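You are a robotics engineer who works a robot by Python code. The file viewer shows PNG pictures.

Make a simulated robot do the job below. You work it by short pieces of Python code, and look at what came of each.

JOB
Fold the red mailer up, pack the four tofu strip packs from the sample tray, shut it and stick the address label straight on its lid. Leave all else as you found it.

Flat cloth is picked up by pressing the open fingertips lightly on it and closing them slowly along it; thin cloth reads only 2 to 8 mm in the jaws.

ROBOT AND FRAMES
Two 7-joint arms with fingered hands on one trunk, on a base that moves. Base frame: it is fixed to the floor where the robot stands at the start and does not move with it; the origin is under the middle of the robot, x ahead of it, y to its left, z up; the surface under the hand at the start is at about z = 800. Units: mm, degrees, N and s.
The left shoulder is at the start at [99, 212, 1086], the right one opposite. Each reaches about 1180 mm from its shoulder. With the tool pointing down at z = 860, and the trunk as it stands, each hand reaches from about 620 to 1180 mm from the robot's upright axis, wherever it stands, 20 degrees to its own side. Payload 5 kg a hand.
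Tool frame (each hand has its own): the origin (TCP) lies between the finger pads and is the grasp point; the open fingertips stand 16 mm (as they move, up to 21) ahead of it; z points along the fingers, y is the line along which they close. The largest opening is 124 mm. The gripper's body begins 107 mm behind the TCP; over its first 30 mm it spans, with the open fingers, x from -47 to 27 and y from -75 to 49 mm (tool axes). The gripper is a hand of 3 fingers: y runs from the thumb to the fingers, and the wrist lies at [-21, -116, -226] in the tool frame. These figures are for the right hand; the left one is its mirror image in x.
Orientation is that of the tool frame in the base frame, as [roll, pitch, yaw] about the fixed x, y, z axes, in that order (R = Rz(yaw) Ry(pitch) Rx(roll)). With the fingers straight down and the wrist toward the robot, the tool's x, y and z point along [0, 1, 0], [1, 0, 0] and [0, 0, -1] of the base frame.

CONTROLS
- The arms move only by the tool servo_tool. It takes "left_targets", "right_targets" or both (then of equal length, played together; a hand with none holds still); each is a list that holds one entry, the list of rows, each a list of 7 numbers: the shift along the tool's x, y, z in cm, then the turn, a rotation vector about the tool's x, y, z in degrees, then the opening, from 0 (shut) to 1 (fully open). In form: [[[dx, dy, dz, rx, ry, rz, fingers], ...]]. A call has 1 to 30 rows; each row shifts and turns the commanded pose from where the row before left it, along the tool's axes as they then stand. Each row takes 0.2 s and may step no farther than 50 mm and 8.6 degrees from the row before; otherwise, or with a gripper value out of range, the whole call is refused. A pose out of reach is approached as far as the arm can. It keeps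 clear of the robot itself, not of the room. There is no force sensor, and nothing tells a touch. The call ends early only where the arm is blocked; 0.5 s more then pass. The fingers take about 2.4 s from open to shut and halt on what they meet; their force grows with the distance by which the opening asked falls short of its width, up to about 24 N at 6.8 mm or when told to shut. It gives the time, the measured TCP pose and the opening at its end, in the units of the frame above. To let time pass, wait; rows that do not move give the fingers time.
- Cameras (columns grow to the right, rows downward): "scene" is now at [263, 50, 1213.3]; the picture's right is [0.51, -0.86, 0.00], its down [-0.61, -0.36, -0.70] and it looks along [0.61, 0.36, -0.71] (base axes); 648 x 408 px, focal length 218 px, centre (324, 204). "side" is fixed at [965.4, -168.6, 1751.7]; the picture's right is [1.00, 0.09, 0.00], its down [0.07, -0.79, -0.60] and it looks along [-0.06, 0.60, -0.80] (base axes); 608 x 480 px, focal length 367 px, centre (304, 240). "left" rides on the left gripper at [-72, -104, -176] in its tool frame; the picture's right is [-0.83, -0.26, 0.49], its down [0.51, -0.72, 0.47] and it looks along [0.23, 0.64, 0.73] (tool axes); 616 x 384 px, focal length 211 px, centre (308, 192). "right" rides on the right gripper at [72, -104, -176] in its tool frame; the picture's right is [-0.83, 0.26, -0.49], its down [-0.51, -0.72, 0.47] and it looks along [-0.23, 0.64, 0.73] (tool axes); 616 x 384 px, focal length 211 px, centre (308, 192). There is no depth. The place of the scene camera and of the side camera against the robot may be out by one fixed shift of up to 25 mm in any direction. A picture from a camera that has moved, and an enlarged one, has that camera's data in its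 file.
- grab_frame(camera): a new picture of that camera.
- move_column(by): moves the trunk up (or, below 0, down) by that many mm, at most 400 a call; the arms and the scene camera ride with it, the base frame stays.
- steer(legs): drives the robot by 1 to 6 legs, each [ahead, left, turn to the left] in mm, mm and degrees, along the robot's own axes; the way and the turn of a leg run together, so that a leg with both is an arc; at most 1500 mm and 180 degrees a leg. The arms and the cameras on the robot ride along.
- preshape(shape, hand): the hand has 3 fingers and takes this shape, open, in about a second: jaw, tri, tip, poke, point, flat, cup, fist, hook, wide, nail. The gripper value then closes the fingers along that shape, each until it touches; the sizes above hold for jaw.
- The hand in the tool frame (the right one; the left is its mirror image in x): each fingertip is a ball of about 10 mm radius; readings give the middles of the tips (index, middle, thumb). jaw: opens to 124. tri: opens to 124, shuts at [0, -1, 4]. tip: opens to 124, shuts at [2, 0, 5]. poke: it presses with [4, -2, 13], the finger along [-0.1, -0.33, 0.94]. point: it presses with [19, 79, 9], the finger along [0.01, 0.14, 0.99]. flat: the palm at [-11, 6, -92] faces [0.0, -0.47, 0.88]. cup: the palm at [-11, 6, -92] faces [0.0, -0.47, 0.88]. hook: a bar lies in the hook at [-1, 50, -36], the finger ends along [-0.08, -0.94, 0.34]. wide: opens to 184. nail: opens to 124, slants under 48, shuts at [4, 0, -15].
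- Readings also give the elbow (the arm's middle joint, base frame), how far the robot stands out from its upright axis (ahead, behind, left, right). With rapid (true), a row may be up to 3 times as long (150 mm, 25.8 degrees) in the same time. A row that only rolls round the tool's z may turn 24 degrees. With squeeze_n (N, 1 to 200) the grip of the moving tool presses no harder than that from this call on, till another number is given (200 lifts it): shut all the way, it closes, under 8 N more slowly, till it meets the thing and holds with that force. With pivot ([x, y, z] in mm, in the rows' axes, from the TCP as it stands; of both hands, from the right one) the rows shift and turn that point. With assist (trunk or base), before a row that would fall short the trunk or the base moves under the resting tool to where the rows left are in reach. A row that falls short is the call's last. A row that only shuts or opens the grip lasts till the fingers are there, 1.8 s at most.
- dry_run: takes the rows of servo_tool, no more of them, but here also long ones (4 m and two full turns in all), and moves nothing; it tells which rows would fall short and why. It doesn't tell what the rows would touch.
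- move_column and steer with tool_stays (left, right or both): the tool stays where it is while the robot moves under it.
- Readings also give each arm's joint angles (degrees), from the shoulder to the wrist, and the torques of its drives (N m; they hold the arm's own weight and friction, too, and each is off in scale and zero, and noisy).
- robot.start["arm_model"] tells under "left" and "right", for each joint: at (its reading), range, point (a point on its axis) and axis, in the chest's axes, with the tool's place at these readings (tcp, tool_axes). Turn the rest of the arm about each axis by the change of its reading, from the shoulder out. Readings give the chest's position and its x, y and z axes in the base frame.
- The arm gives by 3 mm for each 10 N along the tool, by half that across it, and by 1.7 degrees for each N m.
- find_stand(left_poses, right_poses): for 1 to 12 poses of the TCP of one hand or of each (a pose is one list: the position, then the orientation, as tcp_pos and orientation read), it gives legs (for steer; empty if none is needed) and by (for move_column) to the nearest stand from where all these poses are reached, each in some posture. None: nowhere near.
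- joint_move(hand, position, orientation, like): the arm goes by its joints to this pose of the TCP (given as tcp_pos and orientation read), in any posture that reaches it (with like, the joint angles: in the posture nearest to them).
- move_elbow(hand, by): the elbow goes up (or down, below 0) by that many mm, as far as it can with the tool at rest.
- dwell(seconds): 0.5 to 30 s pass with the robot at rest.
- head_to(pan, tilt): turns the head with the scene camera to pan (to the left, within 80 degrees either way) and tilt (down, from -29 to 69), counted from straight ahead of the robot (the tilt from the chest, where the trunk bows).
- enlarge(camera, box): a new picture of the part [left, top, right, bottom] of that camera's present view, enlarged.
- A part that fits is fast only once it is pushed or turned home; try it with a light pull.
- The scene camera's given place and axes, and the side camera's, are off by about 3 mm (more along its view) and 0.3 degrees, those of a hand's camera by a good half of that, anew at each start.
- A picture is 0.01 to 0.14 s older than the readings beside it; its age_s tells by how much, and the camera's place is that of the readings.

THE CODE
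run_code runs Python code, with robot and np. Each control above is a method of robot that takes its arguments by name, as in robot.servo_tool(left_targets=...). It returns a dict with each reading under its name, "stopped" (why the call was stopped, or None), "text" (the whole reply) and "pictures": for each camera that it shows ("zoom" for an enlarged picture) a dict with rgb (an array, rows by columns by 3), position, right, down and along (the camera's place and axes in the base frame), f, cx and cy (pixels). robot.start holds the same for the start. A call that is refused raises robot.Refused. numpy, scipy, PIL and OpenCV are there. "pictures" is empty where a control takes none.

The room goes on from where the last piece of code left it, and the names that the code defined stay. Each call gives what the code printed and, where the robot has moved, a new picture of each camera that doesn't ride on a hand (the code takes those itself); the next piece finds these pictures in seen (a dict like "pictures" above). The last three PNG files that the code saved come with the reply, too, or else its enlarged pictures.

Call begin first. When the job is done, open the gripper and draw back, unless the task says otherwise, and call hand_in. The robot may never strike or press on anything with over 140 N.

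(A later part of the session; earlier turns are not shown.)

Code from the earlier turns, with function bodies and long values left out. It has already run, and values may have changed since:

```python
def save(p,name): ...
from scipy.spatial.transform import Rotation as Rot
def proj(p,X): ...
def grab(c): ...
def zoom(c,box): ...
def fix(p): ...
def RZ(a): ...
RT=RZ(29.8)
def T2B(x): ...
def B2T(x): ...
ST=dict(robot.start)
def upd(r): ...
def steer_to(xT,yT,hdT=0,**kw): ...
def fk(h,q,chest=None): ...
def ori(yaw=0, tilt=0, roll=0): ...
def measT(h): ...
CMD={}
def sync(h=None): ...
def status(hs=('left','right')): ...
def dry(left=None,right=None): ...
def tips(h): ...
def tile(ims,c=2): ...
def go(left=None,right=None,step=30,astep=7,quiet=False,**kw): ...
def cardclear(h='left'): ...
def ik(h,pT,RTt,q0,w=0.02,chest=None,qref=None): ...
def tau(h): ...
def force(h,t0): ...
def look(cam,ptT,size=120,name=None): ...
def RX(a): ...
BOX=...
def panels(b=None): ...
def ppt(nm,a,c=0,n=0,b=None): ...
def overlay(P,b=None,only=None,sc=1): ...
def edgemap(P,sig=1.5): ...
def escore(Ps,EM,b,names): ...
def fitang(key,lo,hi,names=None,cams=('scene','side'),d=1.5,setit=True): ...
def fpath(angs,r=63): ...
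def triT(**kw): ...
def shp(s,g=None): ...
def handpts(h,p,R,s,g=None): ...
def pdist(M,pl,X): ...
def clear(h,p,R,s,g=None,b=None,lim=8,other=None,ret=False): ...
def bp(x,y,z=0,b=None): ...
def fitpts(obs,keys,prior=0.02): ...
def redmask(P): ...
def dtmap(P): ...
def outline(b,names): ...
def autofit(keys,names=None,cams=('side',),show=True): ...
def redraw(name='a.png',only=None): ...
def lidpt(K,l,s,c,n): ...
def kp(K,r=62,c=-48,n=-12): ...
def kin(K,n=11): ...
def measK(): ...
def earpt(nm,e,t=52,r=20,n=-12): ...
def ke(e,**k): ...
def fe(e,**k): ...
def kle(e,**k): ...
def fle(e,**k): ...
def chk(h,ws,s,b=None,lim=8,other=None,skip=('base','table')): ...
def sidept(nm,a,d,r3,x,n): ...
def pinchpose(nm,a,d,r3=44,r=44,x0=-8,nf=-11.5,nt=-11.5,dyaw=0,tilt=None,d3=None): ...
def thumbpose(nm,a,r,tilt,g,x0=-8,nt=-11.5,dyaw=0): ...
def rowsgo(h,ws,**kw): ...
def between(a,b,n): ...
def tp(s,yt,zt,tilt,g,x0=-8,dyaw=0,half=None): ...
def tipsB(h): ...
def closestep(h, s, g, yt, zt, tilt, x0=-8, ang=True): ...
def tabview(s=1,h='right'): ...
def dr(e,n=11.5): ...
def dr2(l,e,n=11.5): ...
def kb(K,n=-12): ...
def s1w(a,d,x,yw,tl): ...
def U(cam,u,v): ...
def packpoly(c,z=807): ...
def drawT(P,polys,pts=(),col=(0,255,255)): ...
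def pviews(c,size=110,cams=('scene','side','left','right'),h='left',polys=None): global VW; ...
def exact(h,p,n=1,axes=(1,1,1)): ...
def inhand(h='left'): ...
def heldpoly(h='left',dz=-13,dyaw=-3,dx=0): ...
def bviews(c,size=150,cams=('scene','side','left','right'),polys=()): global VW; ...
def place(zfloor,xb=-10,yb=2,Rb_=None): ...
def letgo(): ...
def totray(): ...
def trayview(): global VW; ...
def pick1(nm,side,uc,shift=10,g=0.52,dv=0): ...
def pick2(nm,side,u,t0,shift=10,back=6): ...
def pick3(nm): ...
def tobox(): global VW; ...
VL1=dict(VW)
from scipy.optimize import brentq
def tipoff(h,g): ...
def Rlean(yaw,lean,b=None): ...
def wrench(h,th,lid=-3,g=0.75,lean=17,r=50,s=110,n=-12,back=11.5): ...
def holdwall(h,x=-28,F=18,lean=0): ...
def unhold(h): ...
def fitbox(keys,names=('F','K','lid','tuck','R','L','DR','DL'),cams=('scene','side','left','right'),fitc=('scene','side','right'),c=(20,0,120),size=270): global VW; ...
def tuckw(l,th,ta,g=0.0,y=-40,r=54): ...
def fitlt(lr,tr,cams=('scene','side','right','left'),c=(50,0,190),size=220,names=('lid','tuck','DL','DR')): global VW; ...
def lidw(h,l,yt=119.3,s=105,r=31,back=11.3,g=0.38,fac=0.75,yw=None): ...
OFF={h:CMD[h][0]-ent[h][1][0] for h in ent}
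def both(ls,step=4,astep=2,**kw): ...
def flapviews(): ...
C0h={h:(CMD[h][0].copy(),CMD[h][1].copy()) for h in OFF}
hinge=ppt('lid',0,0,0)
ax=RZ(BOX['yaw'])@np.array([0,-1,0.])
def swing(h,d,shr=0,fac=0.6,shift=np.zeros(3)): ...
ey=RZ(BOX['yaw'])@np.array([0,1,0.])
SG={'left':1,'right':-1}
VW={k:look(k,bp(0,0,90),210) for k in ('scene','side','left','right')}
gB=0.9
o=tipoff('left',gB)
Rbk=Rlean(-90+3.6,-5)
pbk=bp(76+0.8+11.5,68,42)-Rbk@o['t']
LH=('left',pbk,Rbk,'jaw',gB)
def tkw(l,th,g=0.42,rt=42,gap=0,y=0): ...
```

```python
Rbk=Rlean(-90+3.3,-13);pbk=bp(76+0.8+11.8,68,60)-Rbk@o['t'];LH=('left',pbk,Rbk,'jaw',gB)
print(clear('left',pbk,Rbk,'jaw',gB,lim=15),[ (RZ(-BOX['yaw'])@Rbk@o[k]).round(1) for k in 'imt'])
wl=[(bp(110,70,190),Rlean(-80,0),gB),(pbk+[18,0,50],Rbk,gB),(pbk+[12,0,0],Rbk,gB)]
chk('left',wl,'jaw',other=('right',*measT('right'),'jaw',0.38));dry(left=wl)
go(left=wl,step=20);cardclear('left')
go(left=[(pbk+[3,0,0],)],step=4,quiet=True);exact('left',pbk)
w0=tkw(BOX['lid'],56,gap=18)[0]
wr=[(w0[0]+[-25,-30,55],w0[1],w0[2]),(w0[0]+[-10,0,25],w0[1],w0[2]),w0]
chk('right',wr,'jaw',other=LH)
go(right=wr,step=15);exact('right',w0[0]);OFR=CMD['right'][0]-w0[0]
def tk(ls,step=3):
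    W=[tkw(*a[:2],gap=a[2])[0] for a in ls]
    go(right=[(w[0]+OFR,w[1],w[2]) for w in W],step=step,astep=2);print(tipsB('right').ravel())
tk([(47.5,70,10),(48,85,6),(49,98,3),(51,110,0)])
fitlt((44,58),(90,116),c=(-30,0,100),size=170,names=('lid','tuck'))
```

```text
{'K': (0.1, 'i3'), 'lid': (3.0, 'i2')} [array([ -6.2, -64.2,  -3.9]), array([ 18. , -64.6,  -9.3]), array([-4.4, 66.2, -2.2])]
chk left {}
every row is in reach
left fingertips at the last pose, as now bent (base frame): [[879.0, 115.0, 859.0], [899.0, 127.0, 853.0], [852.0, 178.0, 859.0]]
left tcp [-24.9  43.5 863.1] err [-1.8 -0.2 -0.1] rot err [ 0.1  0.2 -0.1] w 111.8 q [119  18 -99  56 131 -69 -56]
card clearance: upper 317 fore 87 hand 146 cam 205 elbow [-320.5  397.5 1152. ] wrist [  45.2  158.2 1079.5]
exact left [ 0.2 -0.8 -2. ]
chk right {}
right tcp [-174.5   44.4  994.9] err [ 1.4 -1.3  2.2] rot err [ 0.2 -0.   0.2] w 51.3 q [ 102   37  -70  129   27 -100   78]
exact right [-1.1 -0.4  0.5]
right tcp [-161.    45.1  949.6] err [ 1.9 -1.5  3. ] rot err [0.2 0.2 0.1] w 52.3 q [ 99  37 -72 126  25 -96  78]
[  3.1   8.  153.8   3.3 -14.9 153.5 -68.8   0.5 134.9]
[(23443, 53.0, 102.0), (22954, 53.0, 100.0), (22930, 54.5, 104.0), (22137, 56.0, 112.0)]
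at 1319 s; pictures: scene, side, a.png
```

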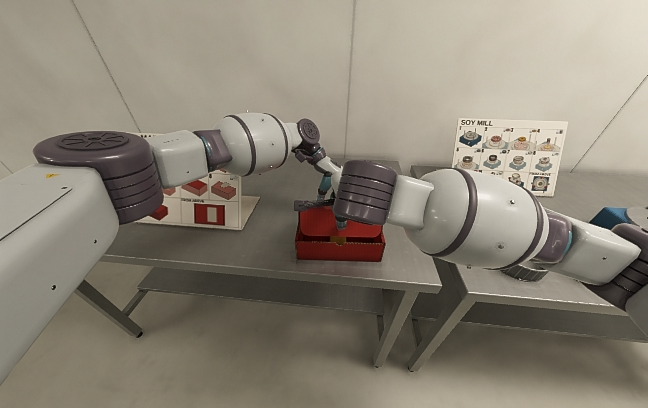

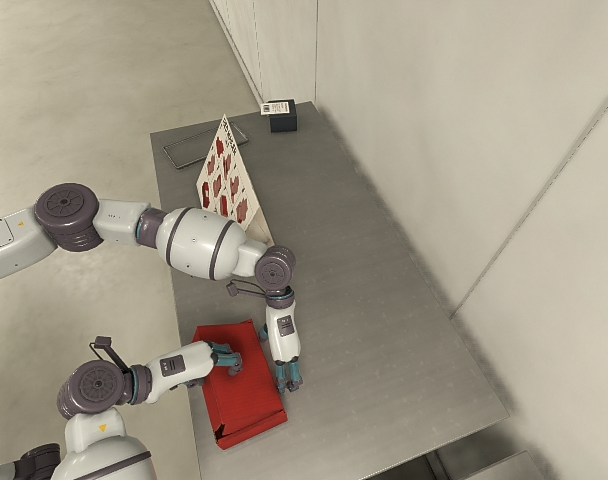

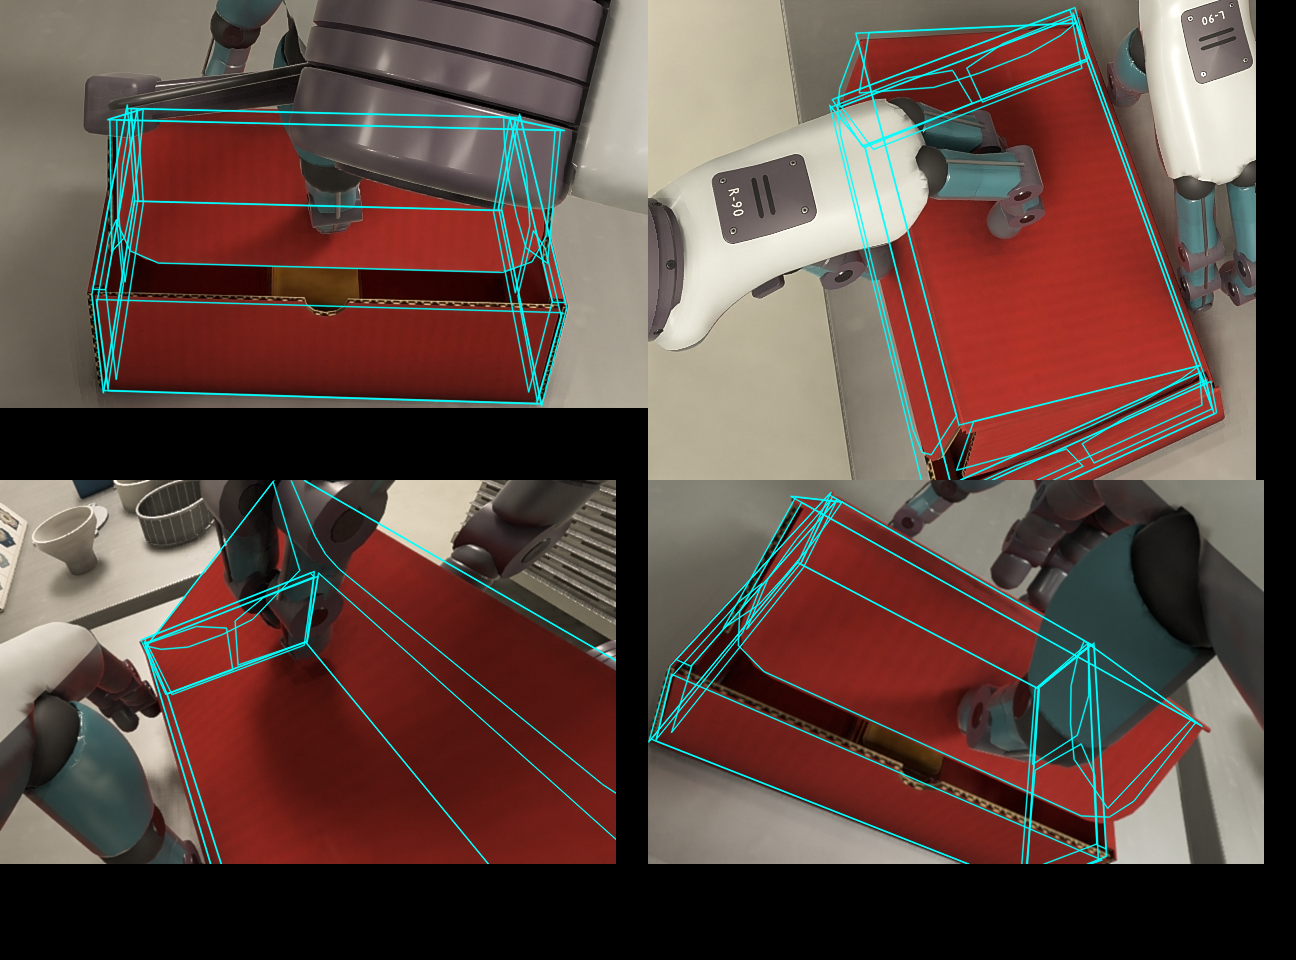

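```python
BOX.update(x=BOX['x']+4,F=89)
autofit(['x','y','yaw','lid','tuck','F'],['F','lid','tuck','R','L'],('scene','side','right'))
def edge(): 
    B_=np.linalg.inv(panels()['base'][0]);return (B_@np.r_[ppt('tuck',73,0,-0.8),1])[:3],(B_@np.r_[ppt('F',78,0,0.8),1])[:3]
print(edge())
tk([(54,112,0),(57.5,113,0)])
BOX.update(lid=57.5,tuck=108)
VW={k:look(k,bp(-50,0,90),160) for k in ('scene','side','left','right')}
autofit(['x','yaw','lid','tuck'],['F','lid','tuck','R','L'],('scene','side','right'))
print(edge())
save(tile([overlay(VW[k]) for k in VW]),'b.png')
a=look('right',bp(-76,75,80),50);b=look('side',bp(-76,-90,80),55);c=look('scene',bp(-76,90,80),50);d=look('scene',bp(-76,-90,80),50)
save(tile([a['rgb'],b['rgb'],c['rgb'],d['rgb']]),'a.png')
```

```text
{'x': -123.9, 'y': 44.3, 'yaw': -1.3, 'lid': 54.3, 'tuck': 99.7, 'F': 86.7} inliers 0.65
(array([-78.6,   0. ,  98.3]), array([-79.7,   0. ,  77.9]))
right tcp [-163.9   45.   936.3] err [-0.1 -1.4  3.6] rot err [0.3 0.4 0.2] w 51.9 q [ 97  38 -75 128  16 -94  80]
[ -4.7   8.  144.2  -4.5 -14.9 143.8 -72.6  -0.  117.5]
{'x': -124.8, 'yaw': -1.9, 'lid': 60.5, 'tuck': 110.6} inliers 0.48
(array([-66.5,   0. ,  78.1]), array([-79.7,   0. ,  77.9]))
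at 1321 s; pictures: scene, side, b.png, a.png
```

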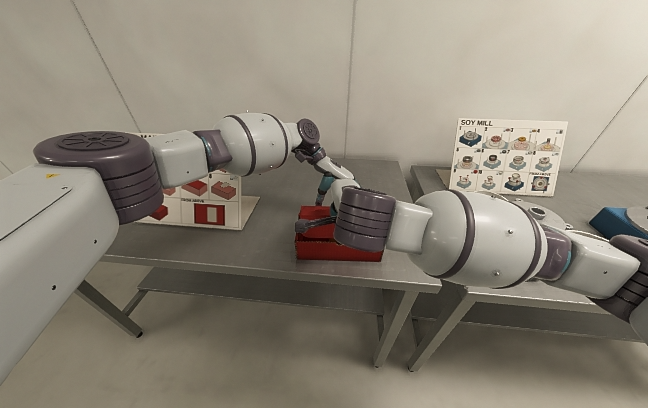

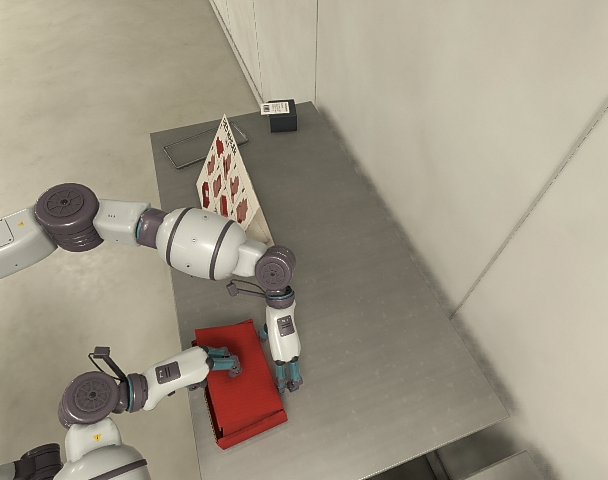

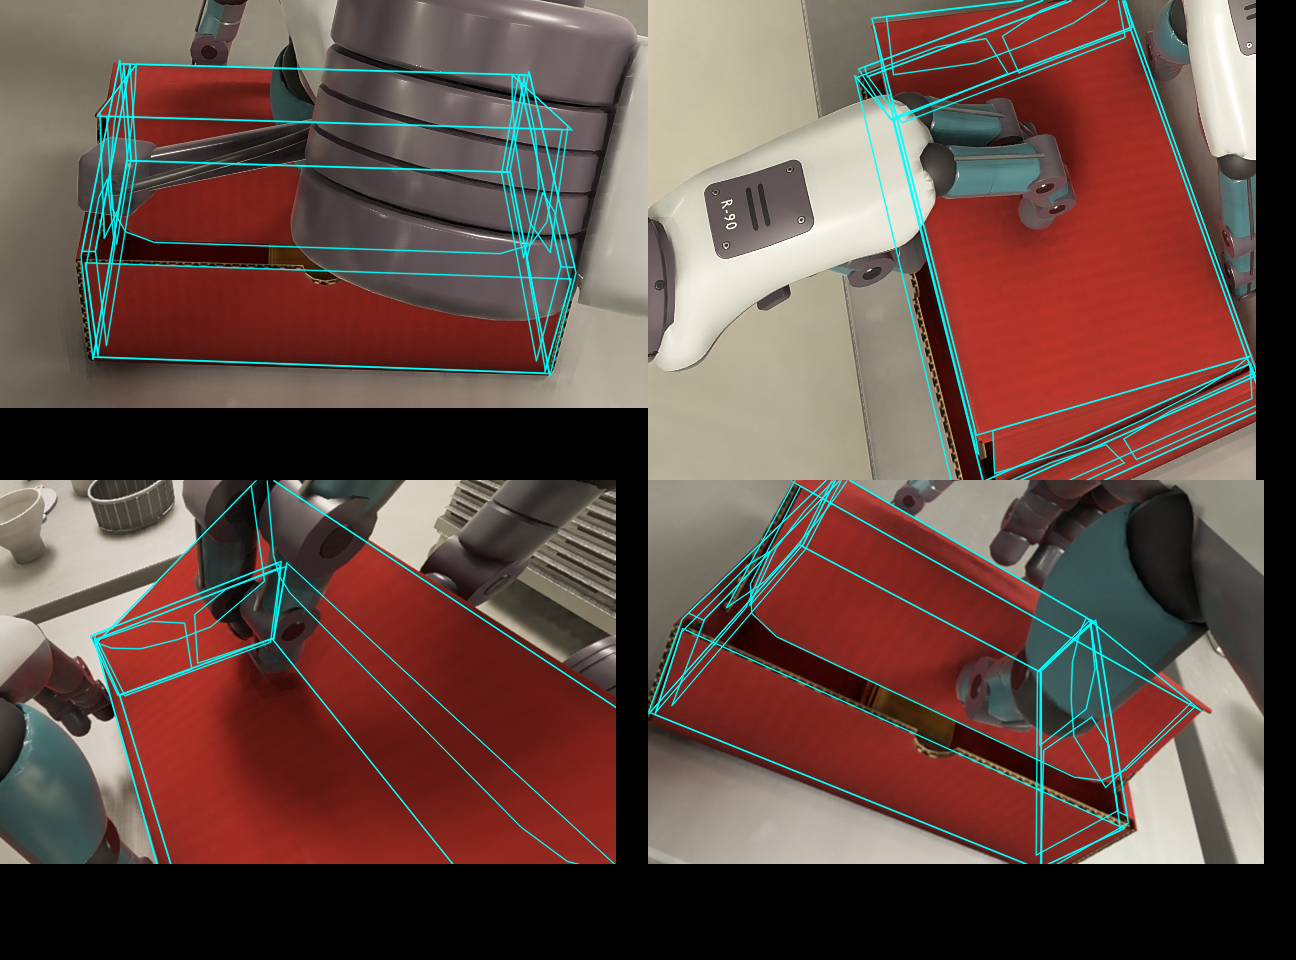

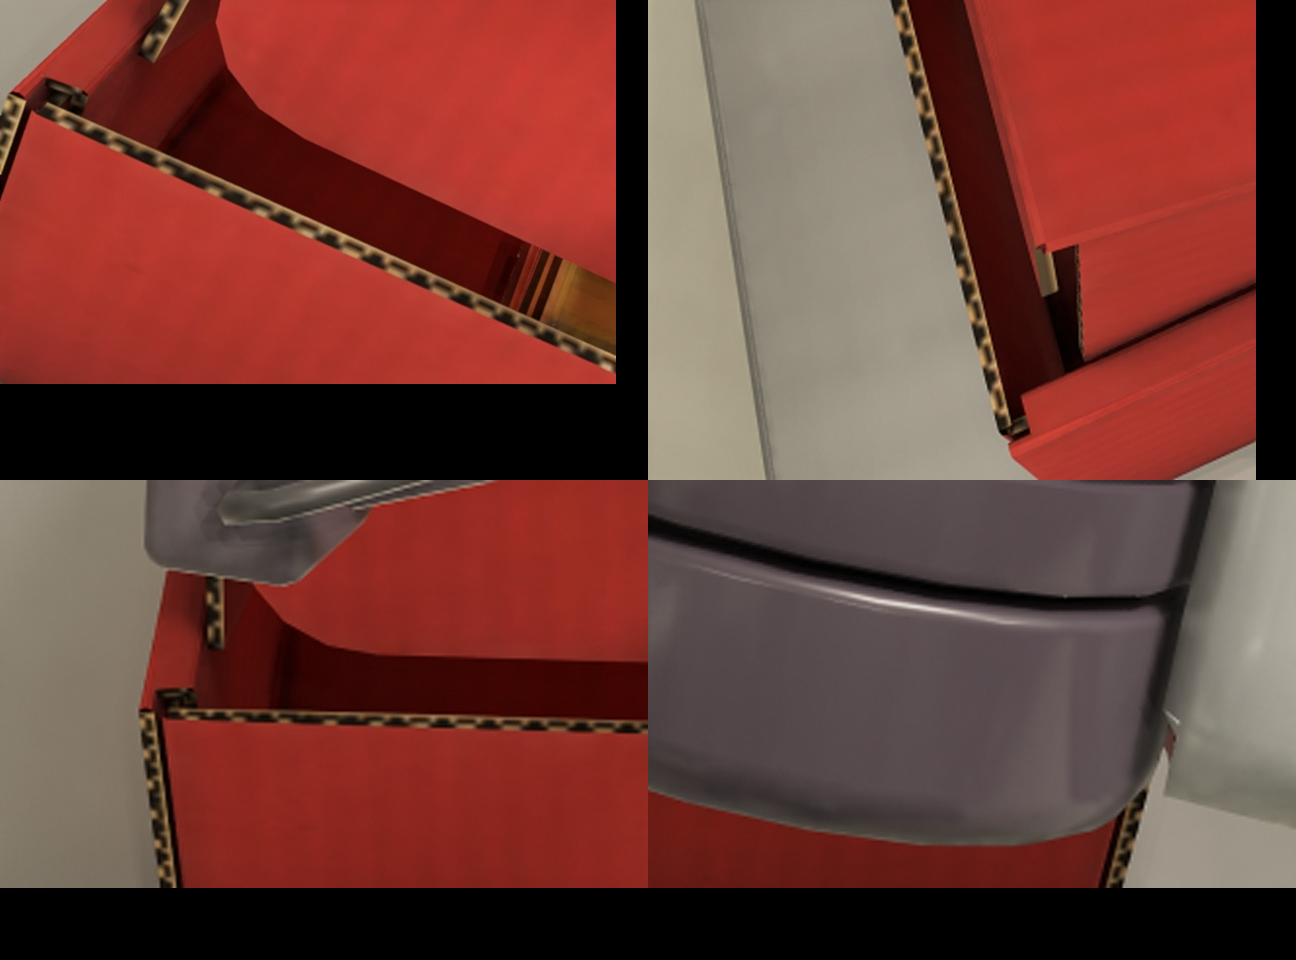

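```python
tk([(61,112,0),(65,109,0)])
oR=tipoff('right',0.42);fm=(oR['i']+oR['m'])/2
def lidpush(l,s,ta,y=-3):
    R=ori(BOX['yaw'],ta);return (ppt('lid',s,y,-11.8,{**BOX,'lid':l})-R@fm+OFR,R,0.42)
Mi=np.linalg.inv(panels({**BOX,'lid':65})['lid'][0]);print([(Mi@np.r_[t,1])[:3] for t in tips('right')],tkw(65,109)[2])
PS=[(68,105,23),(72,107,16),(76,109,10)]
for a in PS:
    w=lidpush(*a);print(a,(np.linalg.inv(panels()['base'][0])@np.r_[w[0]+w[1]@oR['t'],1])[:3])
go(right=[lidpush(*a) for a in PS],step=3,astep=2);print(tipsB('right').ravel())
BOX.update(lid=75,tuck=101)
VW={k:look(k,bp(-50,0,80),160) for k in ('scene','side','left','right')}
save(tile([VW[k]['rgb'] for k in VW]),'a.png')
```

```text
right tcp [-172.9   45.9  921.5] err [ 1.1 -1.3  3. ] rot err [ 0.2  0.2 -0.2] w 52.1 q [ 94  38 -80 131   2 -95  83]
[-14.3   7.9 134.3 -14.3 -15.  134.  -78.2  -0.2  99.3]
[array([104.9,   7.9, -14.1]), array([104.7, -15. , -13.8]), array([148.6,  -0.2,  44.3])] 30.04276482941002
(68, 105, 23) [-83.7   1.7  99.7]
(72, 107, 16) [-91.5   1.7 101.7]
(76, 109, 10) [-97.7   1.7 102.3]
right tcp [-187.4   46.5  915.2] err [ 1.9 -1.7  2.1] rot err [-0.  -0.2  0.1] w 51.6 q [ 97  37 -72 127  28 -98  79]
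[-26.4   8.7 116.  -27.6 -15.8 116.7 -98.7  -1.3 102.9]
at 1326 s; pictures: scene, side, a.png
```

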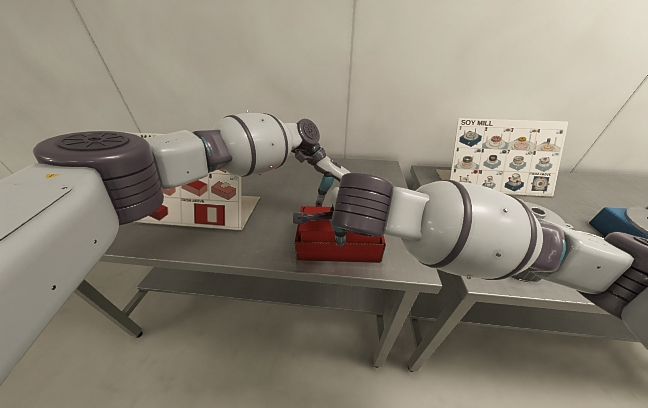

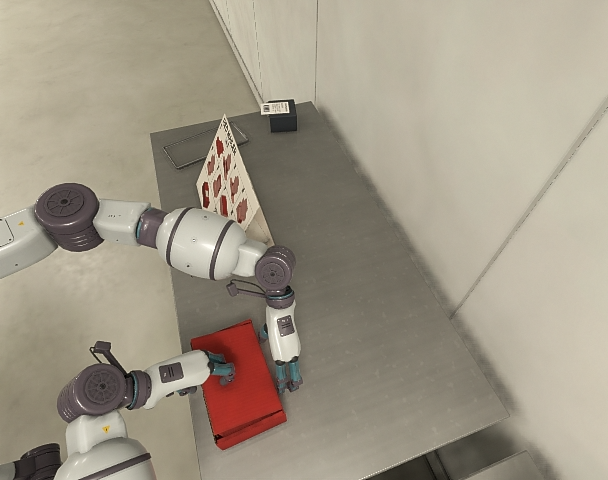

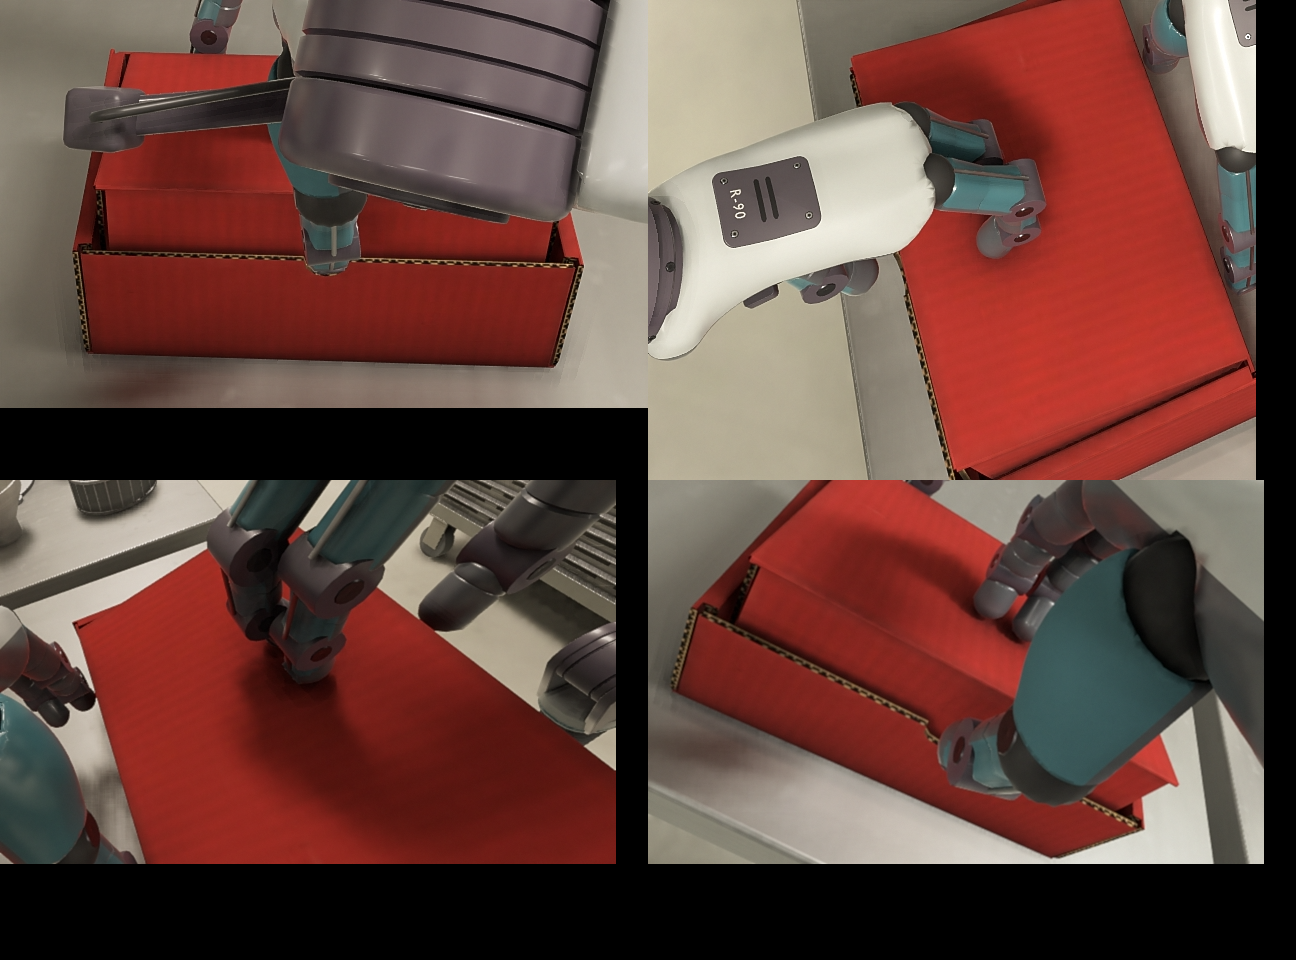

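```python
go(right=[lidpush(80,112,6)],step=3,astep=2);tR0=tau('right')
for l in (83,86,88,90,91.5):
    go(right=[lidpush(l,114,4)],step=2.5,astep=2,quiet=True)
    print(l,tipsB('right')[:2,2],force('right',tR0),measT('right')[0]-CMD['right'][0])
BOX.update(lid=90,tuck=90)
VW={k:look(k,bp(-20,0,70),170) for k in ('scene','side','left','right')}
save(tile([VW[k]['rgb'] for k in VW]),'a.png')
```

```text
right tcp [-193.1   45.7  911.1] err [ 1.4 -2.6  2.3] rot err [ 0.1 -0.4  0.2] w 51.6 q [ 97  37 -71 126  32 -98  78]
83 [105.1 104.7] [-0.1  0.5 -0.1] [ 2.1 -1.   3.4]
86 [98.3 98. ] [0.6 0.2 0.3] [-0.  -1.7  2.6]
88 [95.2 96.6] [1.1 0.2 0.3] [ 2.5 -1.9  4.2]
90 [90.3 90.9] [0.7 0.  1.3] [ 1.4 -3.   1.9]
91.5 [88.3 87.8] [ 0.2  0.2 -1.8] [ 2.4 -2.8  3.6]
at 1331 s; pictures: scene, side, a.png
```

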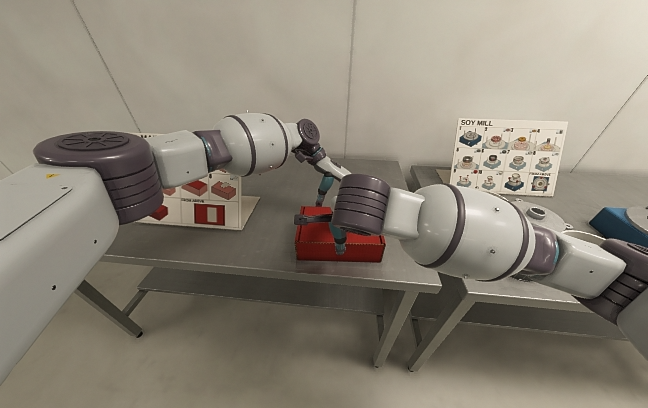

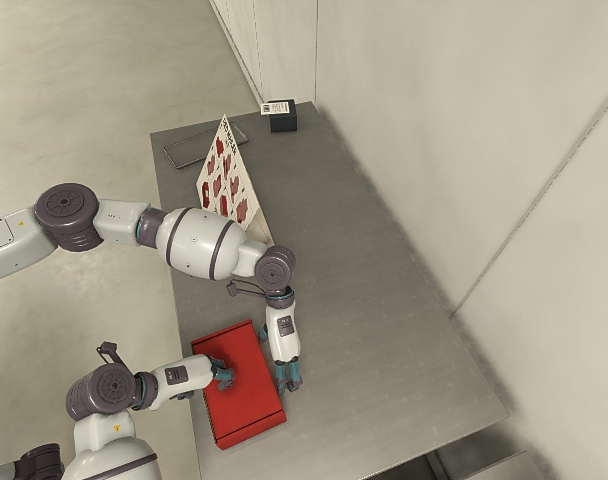

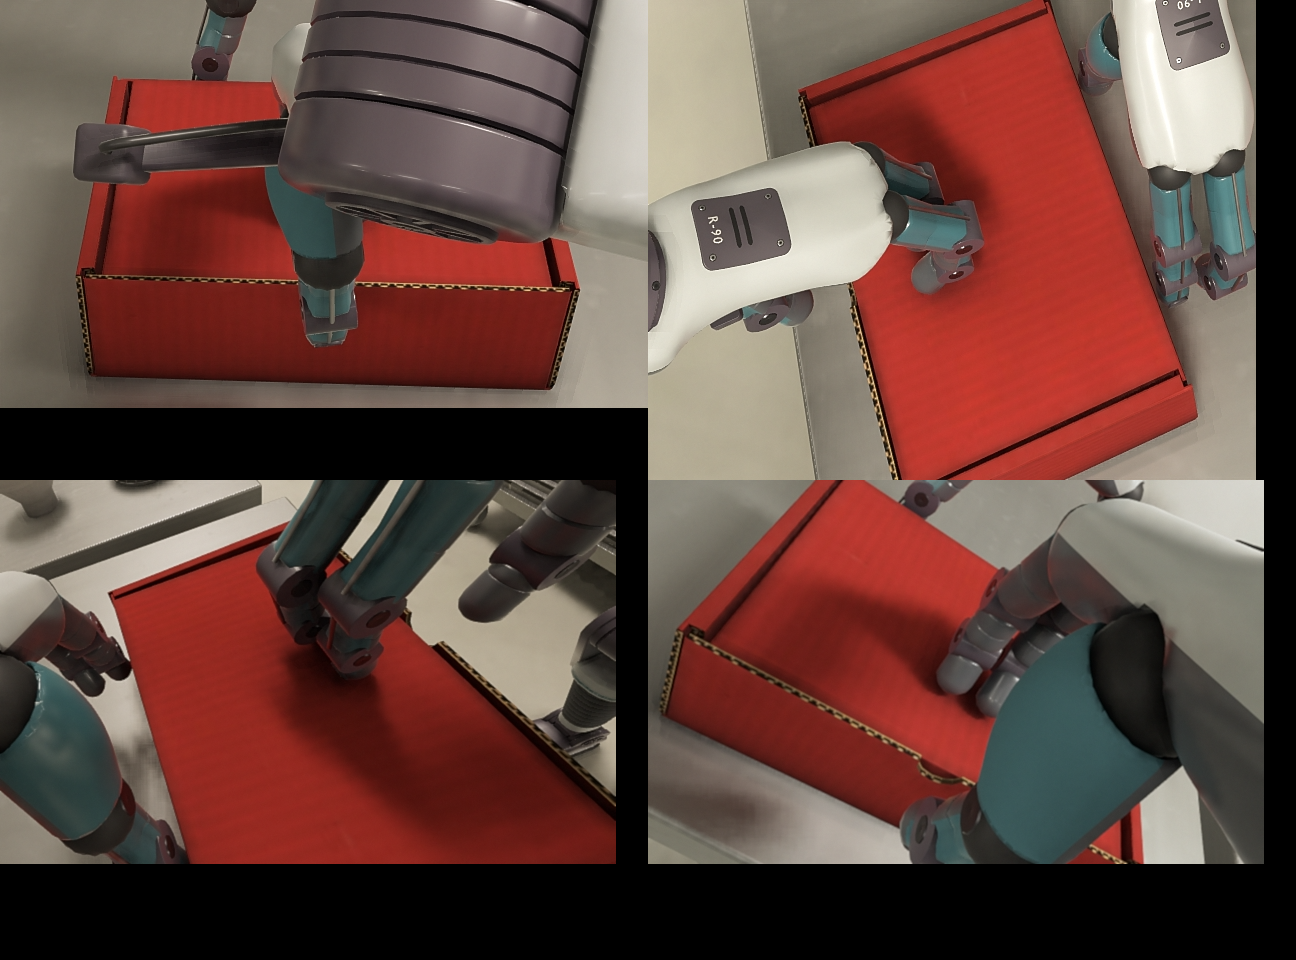

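```python
go(right=[lidpush(92.5,114,4)],step=2,quiet=True);print(tipsB('right')[:2,2],force('right',tR0))
upd(robot.dwell(seconds=3))
p=CMD['right'][0]
go(right=[(p+[0,0,18],)],step=2,quiet=True);print(force('right',tR0))
go(right=[(p+[0,0,50],),(p+[-40,-170,110],ori(35))],step=20)
go(left=[(CMD['left'][0]+[12,0,0],),(CMD['left'][0]+[15,0,70],),(bp(-60,200,190),ori(-60),0.4)],step=20)
upd(robot.dwell(seconds=4))
VW={k:look(k,bp(0,0,60),180) for k in ('scene','side','left','right')}
BOX.update(F=89.5)
fitang('lid',80,94,['lid'],cams=('scene','side','right','left'),d=0.5)
save(tile([VW[k]['rgb'] for k in VW]),'a.png')
```

```text
[87.8 88.3] [-0.7  0.5 -4.8]
[0.6 0.3 3. ]
right tcp [-240.6 -124.   996.5] err [-0.3 -2.5  0.8] rot err [ 0.  -0.4  0.1] w 52.3 q [ 99  66 -58 129  73 -71  27]
left tcp [-179.6  244.6  989.4] err [-1.5 -1.6 -1.6] rot err [-0.  -0.  -0.3] w 48.0 q [ 141   58 -111  112  106  -46  -13]
lid = 92.0 score ratio 1.63
at 1348 s; pictures: scene, side, a.png
```

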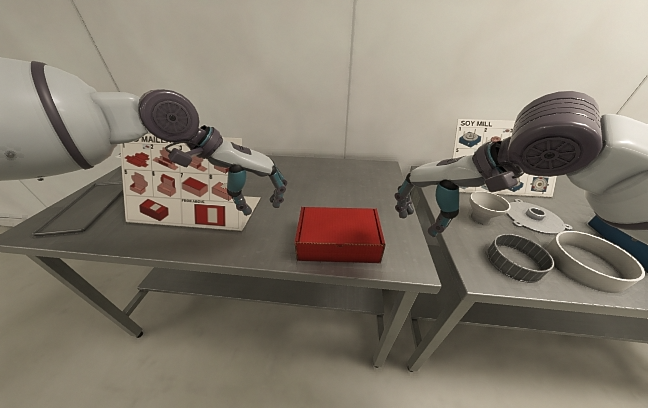

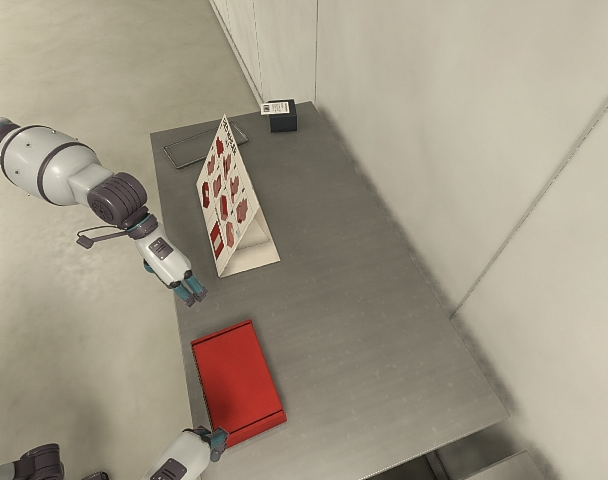

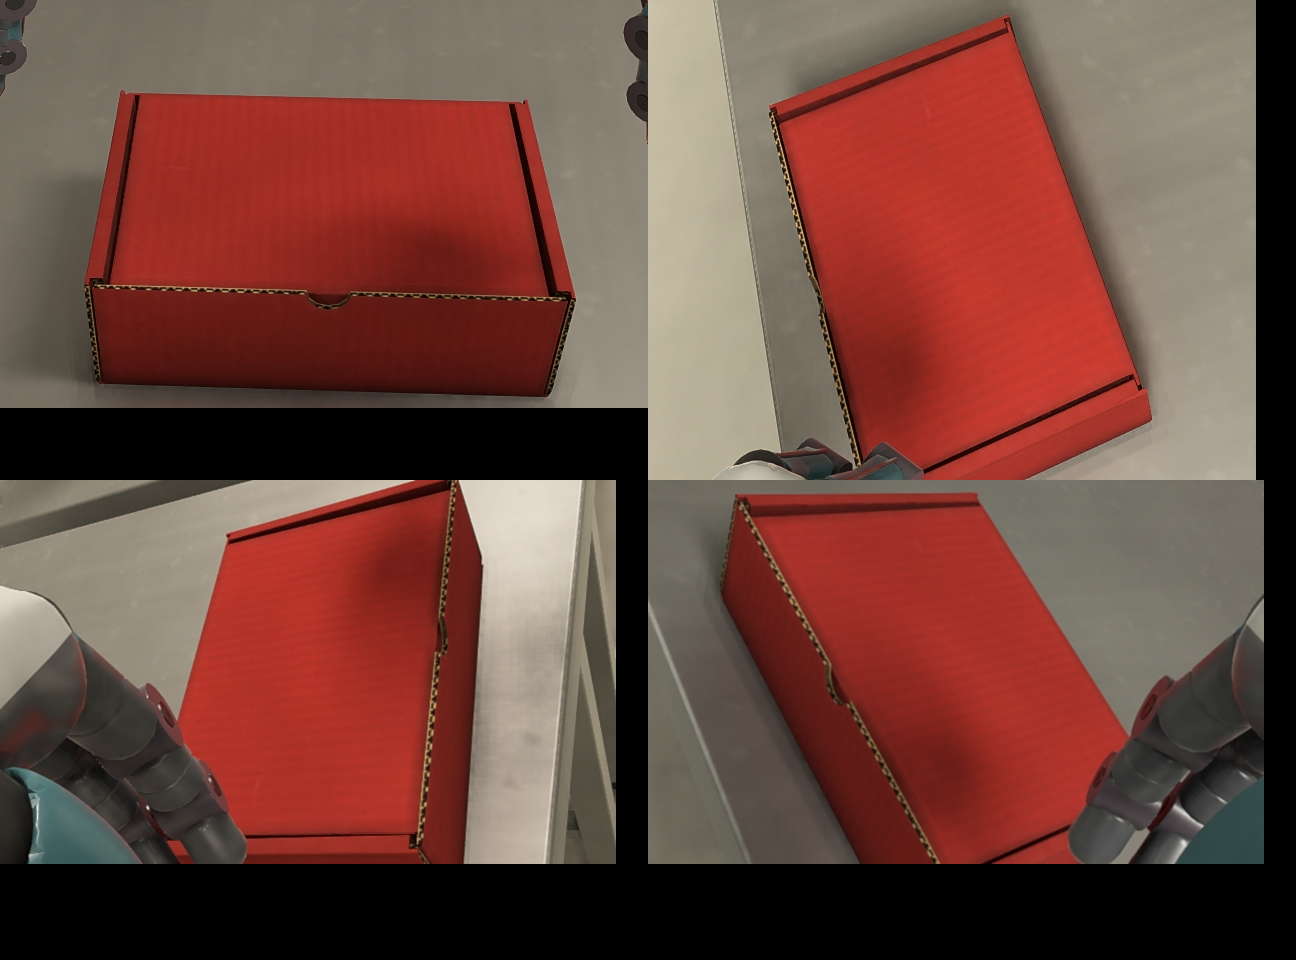

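```python
VWs=VW;VW=VL1
pts={'far left':dict(scene=(278,141),side=(1005,177),left=(238,641)),
'far right':dict(scene=(449,165),side=(1019,281),left=(380,567)),
'near right':dict(scene=(317,287),side=(747,299),left=(341,769),right=(830,666)),
'near left':dict(side=(742,194),right=(762,535)),
'disp top near right':dict(scene=(408,264),side=(832,319),left=(404,694),right=(925,735)),
'disp top far right':dict(scene=(525,151),side=(1088,309),left=(432,513)),
'disp bot near right':dict(side=(843,471),left=(498,818)),
'bar right':dict(scene=(379,262),side=(808,312),left=(382,699),right=(905,706))}
LP={}
for k,v in pts.items():
    LP[k],e=triT(**{c:U(c,*uv) for c,uv in v.items()});print(k,LP[k],e)
print(np.linalg.norm(LP['far left']-LP['far right']),np.linalg.norm(LP['near right']-LP['far right']),np.linalg.norm(LP['near left']-LP['far left']))
d=LP['far right']-LP['near right'];print(np.degrees(np.arctan2(d[1],d[0])))
VW=VWs
```

```text
far left [ 422.4 1024.1  873.1] [1.6, 2.9, 1.4]
far right [398.4 951.9 873.1] [2.0, 3.4, 1.3]
near right [290.5 986.5 872.9] [2.2, 3.0, 1.6, 1.0]
near left [ 312.9 1055.3  873.4] [0.9, 0.9]
disp top near right [318.3 958.3 869.2] [1.5, 1.8, 2.3, 3.8]
disp top far right [417.9 924.5 870.5] [2.0, 2.9, 1.3]
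disp bot near right [316.5 957.4 798.3] [2.6, 2.6]
bar right [310.6 965.5 874. ] [2.6, 3.3, 1.7, 2.7]
76.05943827058286 113.34543537932136 113.84558779598885
-17.769095901265437
at 1348 s; pictures: none, as the robot has not moved
```

```python
BOX.update(lid=91.5,tuck=89,DL=89,DR=89)
autofit(['x','y','yaw'],['F','lid','R','L','R2','L2'],('scene','side','left','right'))
save(tile([overlay(VW[k]) for k in VW]),'b.png')
go(left=[(np.array([-215,300,1030.]),ori(-30),0.4)],right=[(np.array([-225,-150,1030.]),ori(30))],step=25,quiet=True)
steer_to(-868,560,0);sync()
P=grab('scene');c=proj(fix(P),T2B(np.array([-50,450,850.])));print(c)
Z=zoom('scene',[c[0]-56,c[1]-35,c[0]+56,c[1]+35]);save(Z,'a.png')
```

```text
{'x': -126.6, 'y': 44.7, 'yaw': -1.4} inliers 0.66
stand [-870.   552.9    0. ] -0.10000000000000142 None
[358.9 213.6]
at 1355 s; pictures: scene, side, b.png, a.png
```

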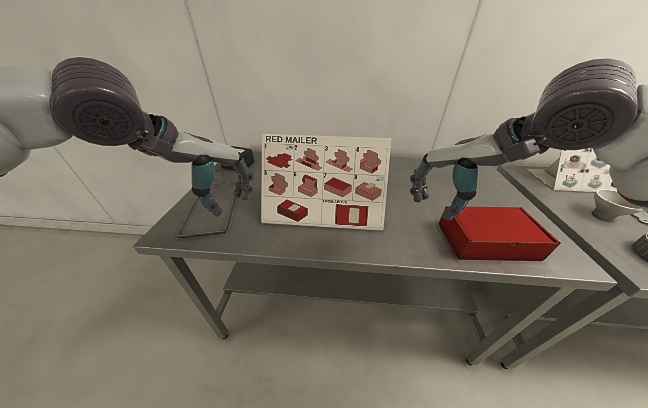

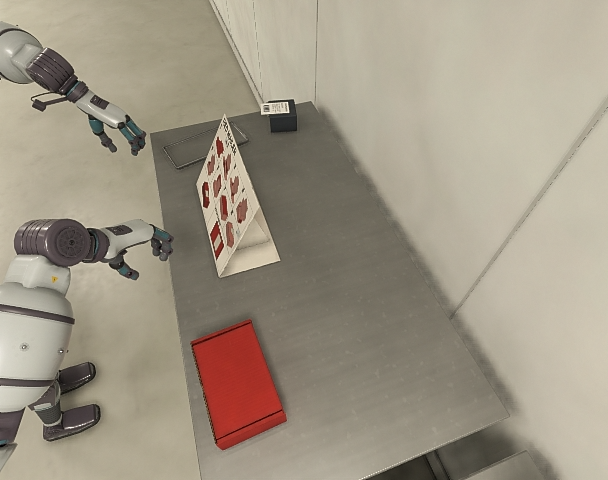

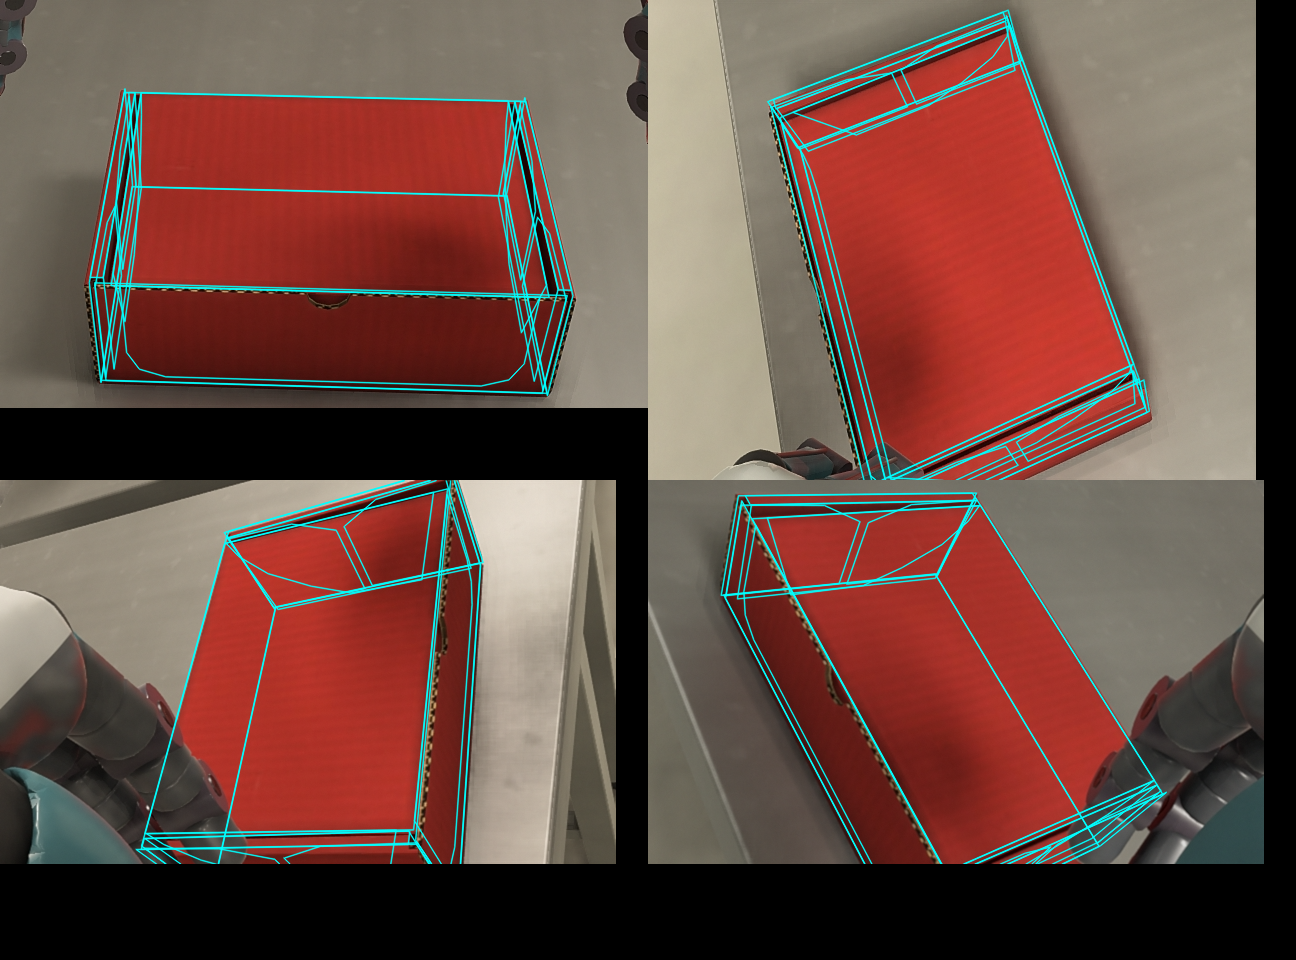

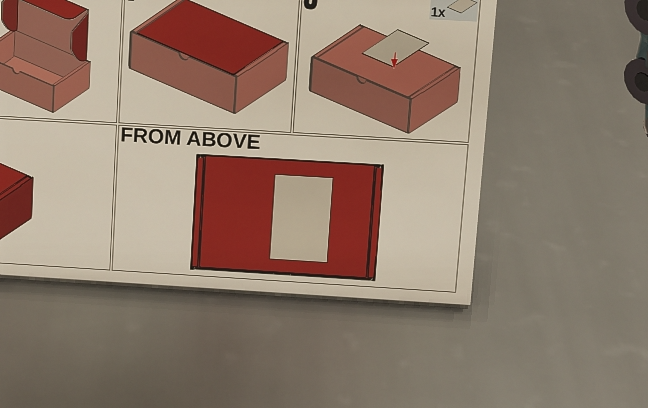

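```python
steer_to(-790,880,0);sync();status();cardclear('right')
la=-17.8;lu=RZ(la)@np.array([1,0,0.]);lv=RZ(la)@np.array([0,1,0.])
lc=(LP['far left']+LP['far right']+LP['near right']+LP['near left'])/4;lc[2]=873;ln=lc-lu*56.6
print(lc,ln)
Rl=ori(la,62)
def lab(du,dz,g,R=None):
    R=Rl if R is None else R
    o=tipoff('left',g)['t'];return (ln+lu*du+[0,0,dz]-R@o,R,g)    # thumb centre relative to the near edge
wl=[(np.array([20,1110,1000.]),ori(la,35),0.25),lab(-70,10,0.25),lab(-20,-20,0.25),lab(9,-12,0.25)]
dry(left=wl)
q=ST['left_joint angles']
for w in wl:
    q,e=ik('left',w[0],w[1],q);pts=B2T(fk('left',q)[2]);X,r,nm=handpts('left',w[0],w[1],'jaw',0.25);i=(X[:,2]-r).argmin()
    print(q.round(),round(e,1),'elbow',pts[3],'j5',pts[4],'wrist',pts[5],'lowest',nm[i],X[i],round(X[i,2]-r[i]))
```

```text
stand [-790.5  876.2    0. ] -0.10000000000000142 None
left tcp [-135.  1094.1 1028.7] err [0. 0. 0.] rot err [0. 0. 0.] w 50.1 q [ 148   67 -112  124   83  -54   30]
right tcp [-150.6  642.1 1031.6] err [0. 0. 0.] rot err [0. 0. 0.] w 52.3 q [100  67 -56 126  75 -74  28]
card clearance: upper 474 fore 299 hand 147 cam 364 elbow [-502.4  232.1 1128.2] wrist [-242.4  567.  1257.1]
[ 356.1 1004.5  873. ] [ 302.2 1021.8  873. ]
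every row is in reach
left fingertips at the last pose, as now bent (base frame): [[703.0, 1161.0, 912.0], [698.0, 1184.0, 914.0], [668.0, 1162.0, 852.0]]
[116.  68. -93. 118.  19. -34.  73.] 0.0 elbow [-494.5 1514.3 1165.3] j5 [-377.5 1429.1 1148.2] wrist [-187.  1198.9 1118.4] lowest t3 [   3.2 1115.4  982.7] 972
[102.  41. -93.  76. -63. -34. 144.] 0.1 elbow [-341.3 1367.4 1057.7] j5 [-215.9 1313.9 1006.3] wrist [   8.1 1138.5  910.2] lowest wrist [   7.6 1138.4  910.1] 854
[102.  33. -95.  63. -71. -33. 155.] 0.0 elbow [-310.1 1312.9 1042.8] j5 [-181.2 1273.3  987.7] wrist [  55.7 1123.2  880.2] lowest wrist [  55.2 1123.1  880.1] 824
[103.  29. -95.  56. -74. -32. 159.] 0.0 elbow [-293.9 1284.4 1046.4] j5 [-162.1 1251.6  993.5] wrist [  83.4 1114.4  888.2] lowest wrist [  82.8 1114.2  888.1] 832
at 1359 s; pictures: scene, side
```

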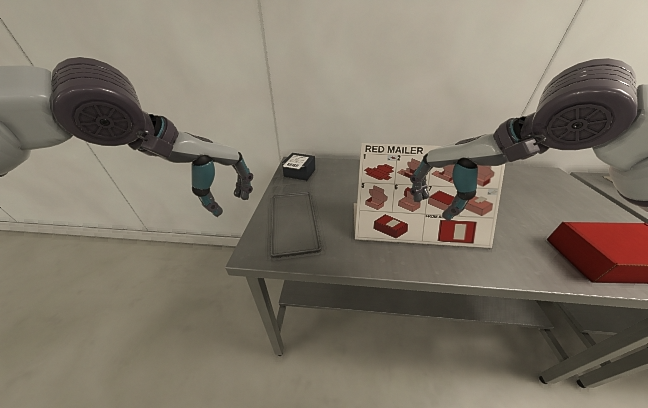

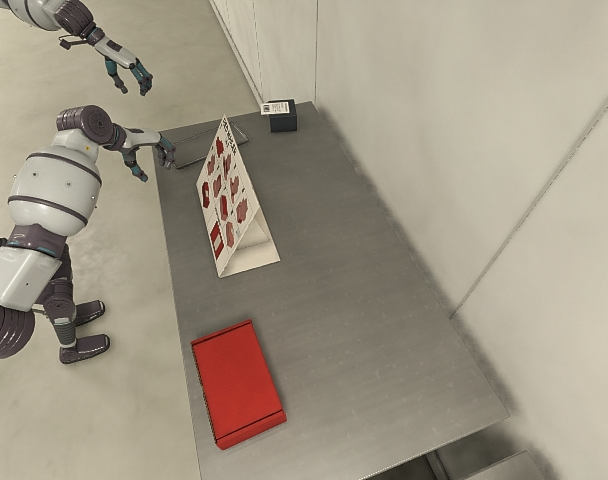

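```python
go(left=wl[:1],step=25,astep=6)
go(left=[lab(-60,15,0.25)],step=20,astep=5)
P_,R_,pts,axs=fk('left',ST['left_joint angles']);print('wrist',B2T(pts[5]),'axis6',RT.T@axs[5]);cardclear('left')
def labpoly(c=None,a=None,z=None):
    c=lc if c is None else c;a=la if a is None else a
    return [c+RZ(a)@np.array([u,v,0]) for u,v in[(-56.6,-38),(-56.6,38),(56.6,38),(56.6,-38)]]
pviews(ln,90,polys=[labpoly()])
a=look('side',np.array([80,1110,850.]),200);b=look('scene',np.array([80,1110,850.]),250);c=look('right',np.array([80,1110,850.]),250)
save(tile([a['rgb'],b['rgb'],c['rgb']]),'b.png')
```

```text
left tcp [  19.6 1112.6 1001.6] err [-0.4  2.6  1.6] rot err [ 0.3 -0.1  0.2] w 32.7 q [ 121   68 -100  118   16  -34   77]
left tcp [ 251.9 1040.1  911.9] err [-0.6  2.5  0.5] rot err [ 0.1 -0.   0.3] w 32.9 q [ 83  36 -59  75 -69 -17 127]
wrist [  17.3 1136.7  915.4] axis6 [ 0.3  0.5 -0.8]
card clearance: upper 593 fore 278 hand 286 cam 231 elbow [-375.1 1339.9  946.7] wrist [  17.3 1136.7  915.4]
at 1364 s; pictures: scene, side, a.png, b.png
```

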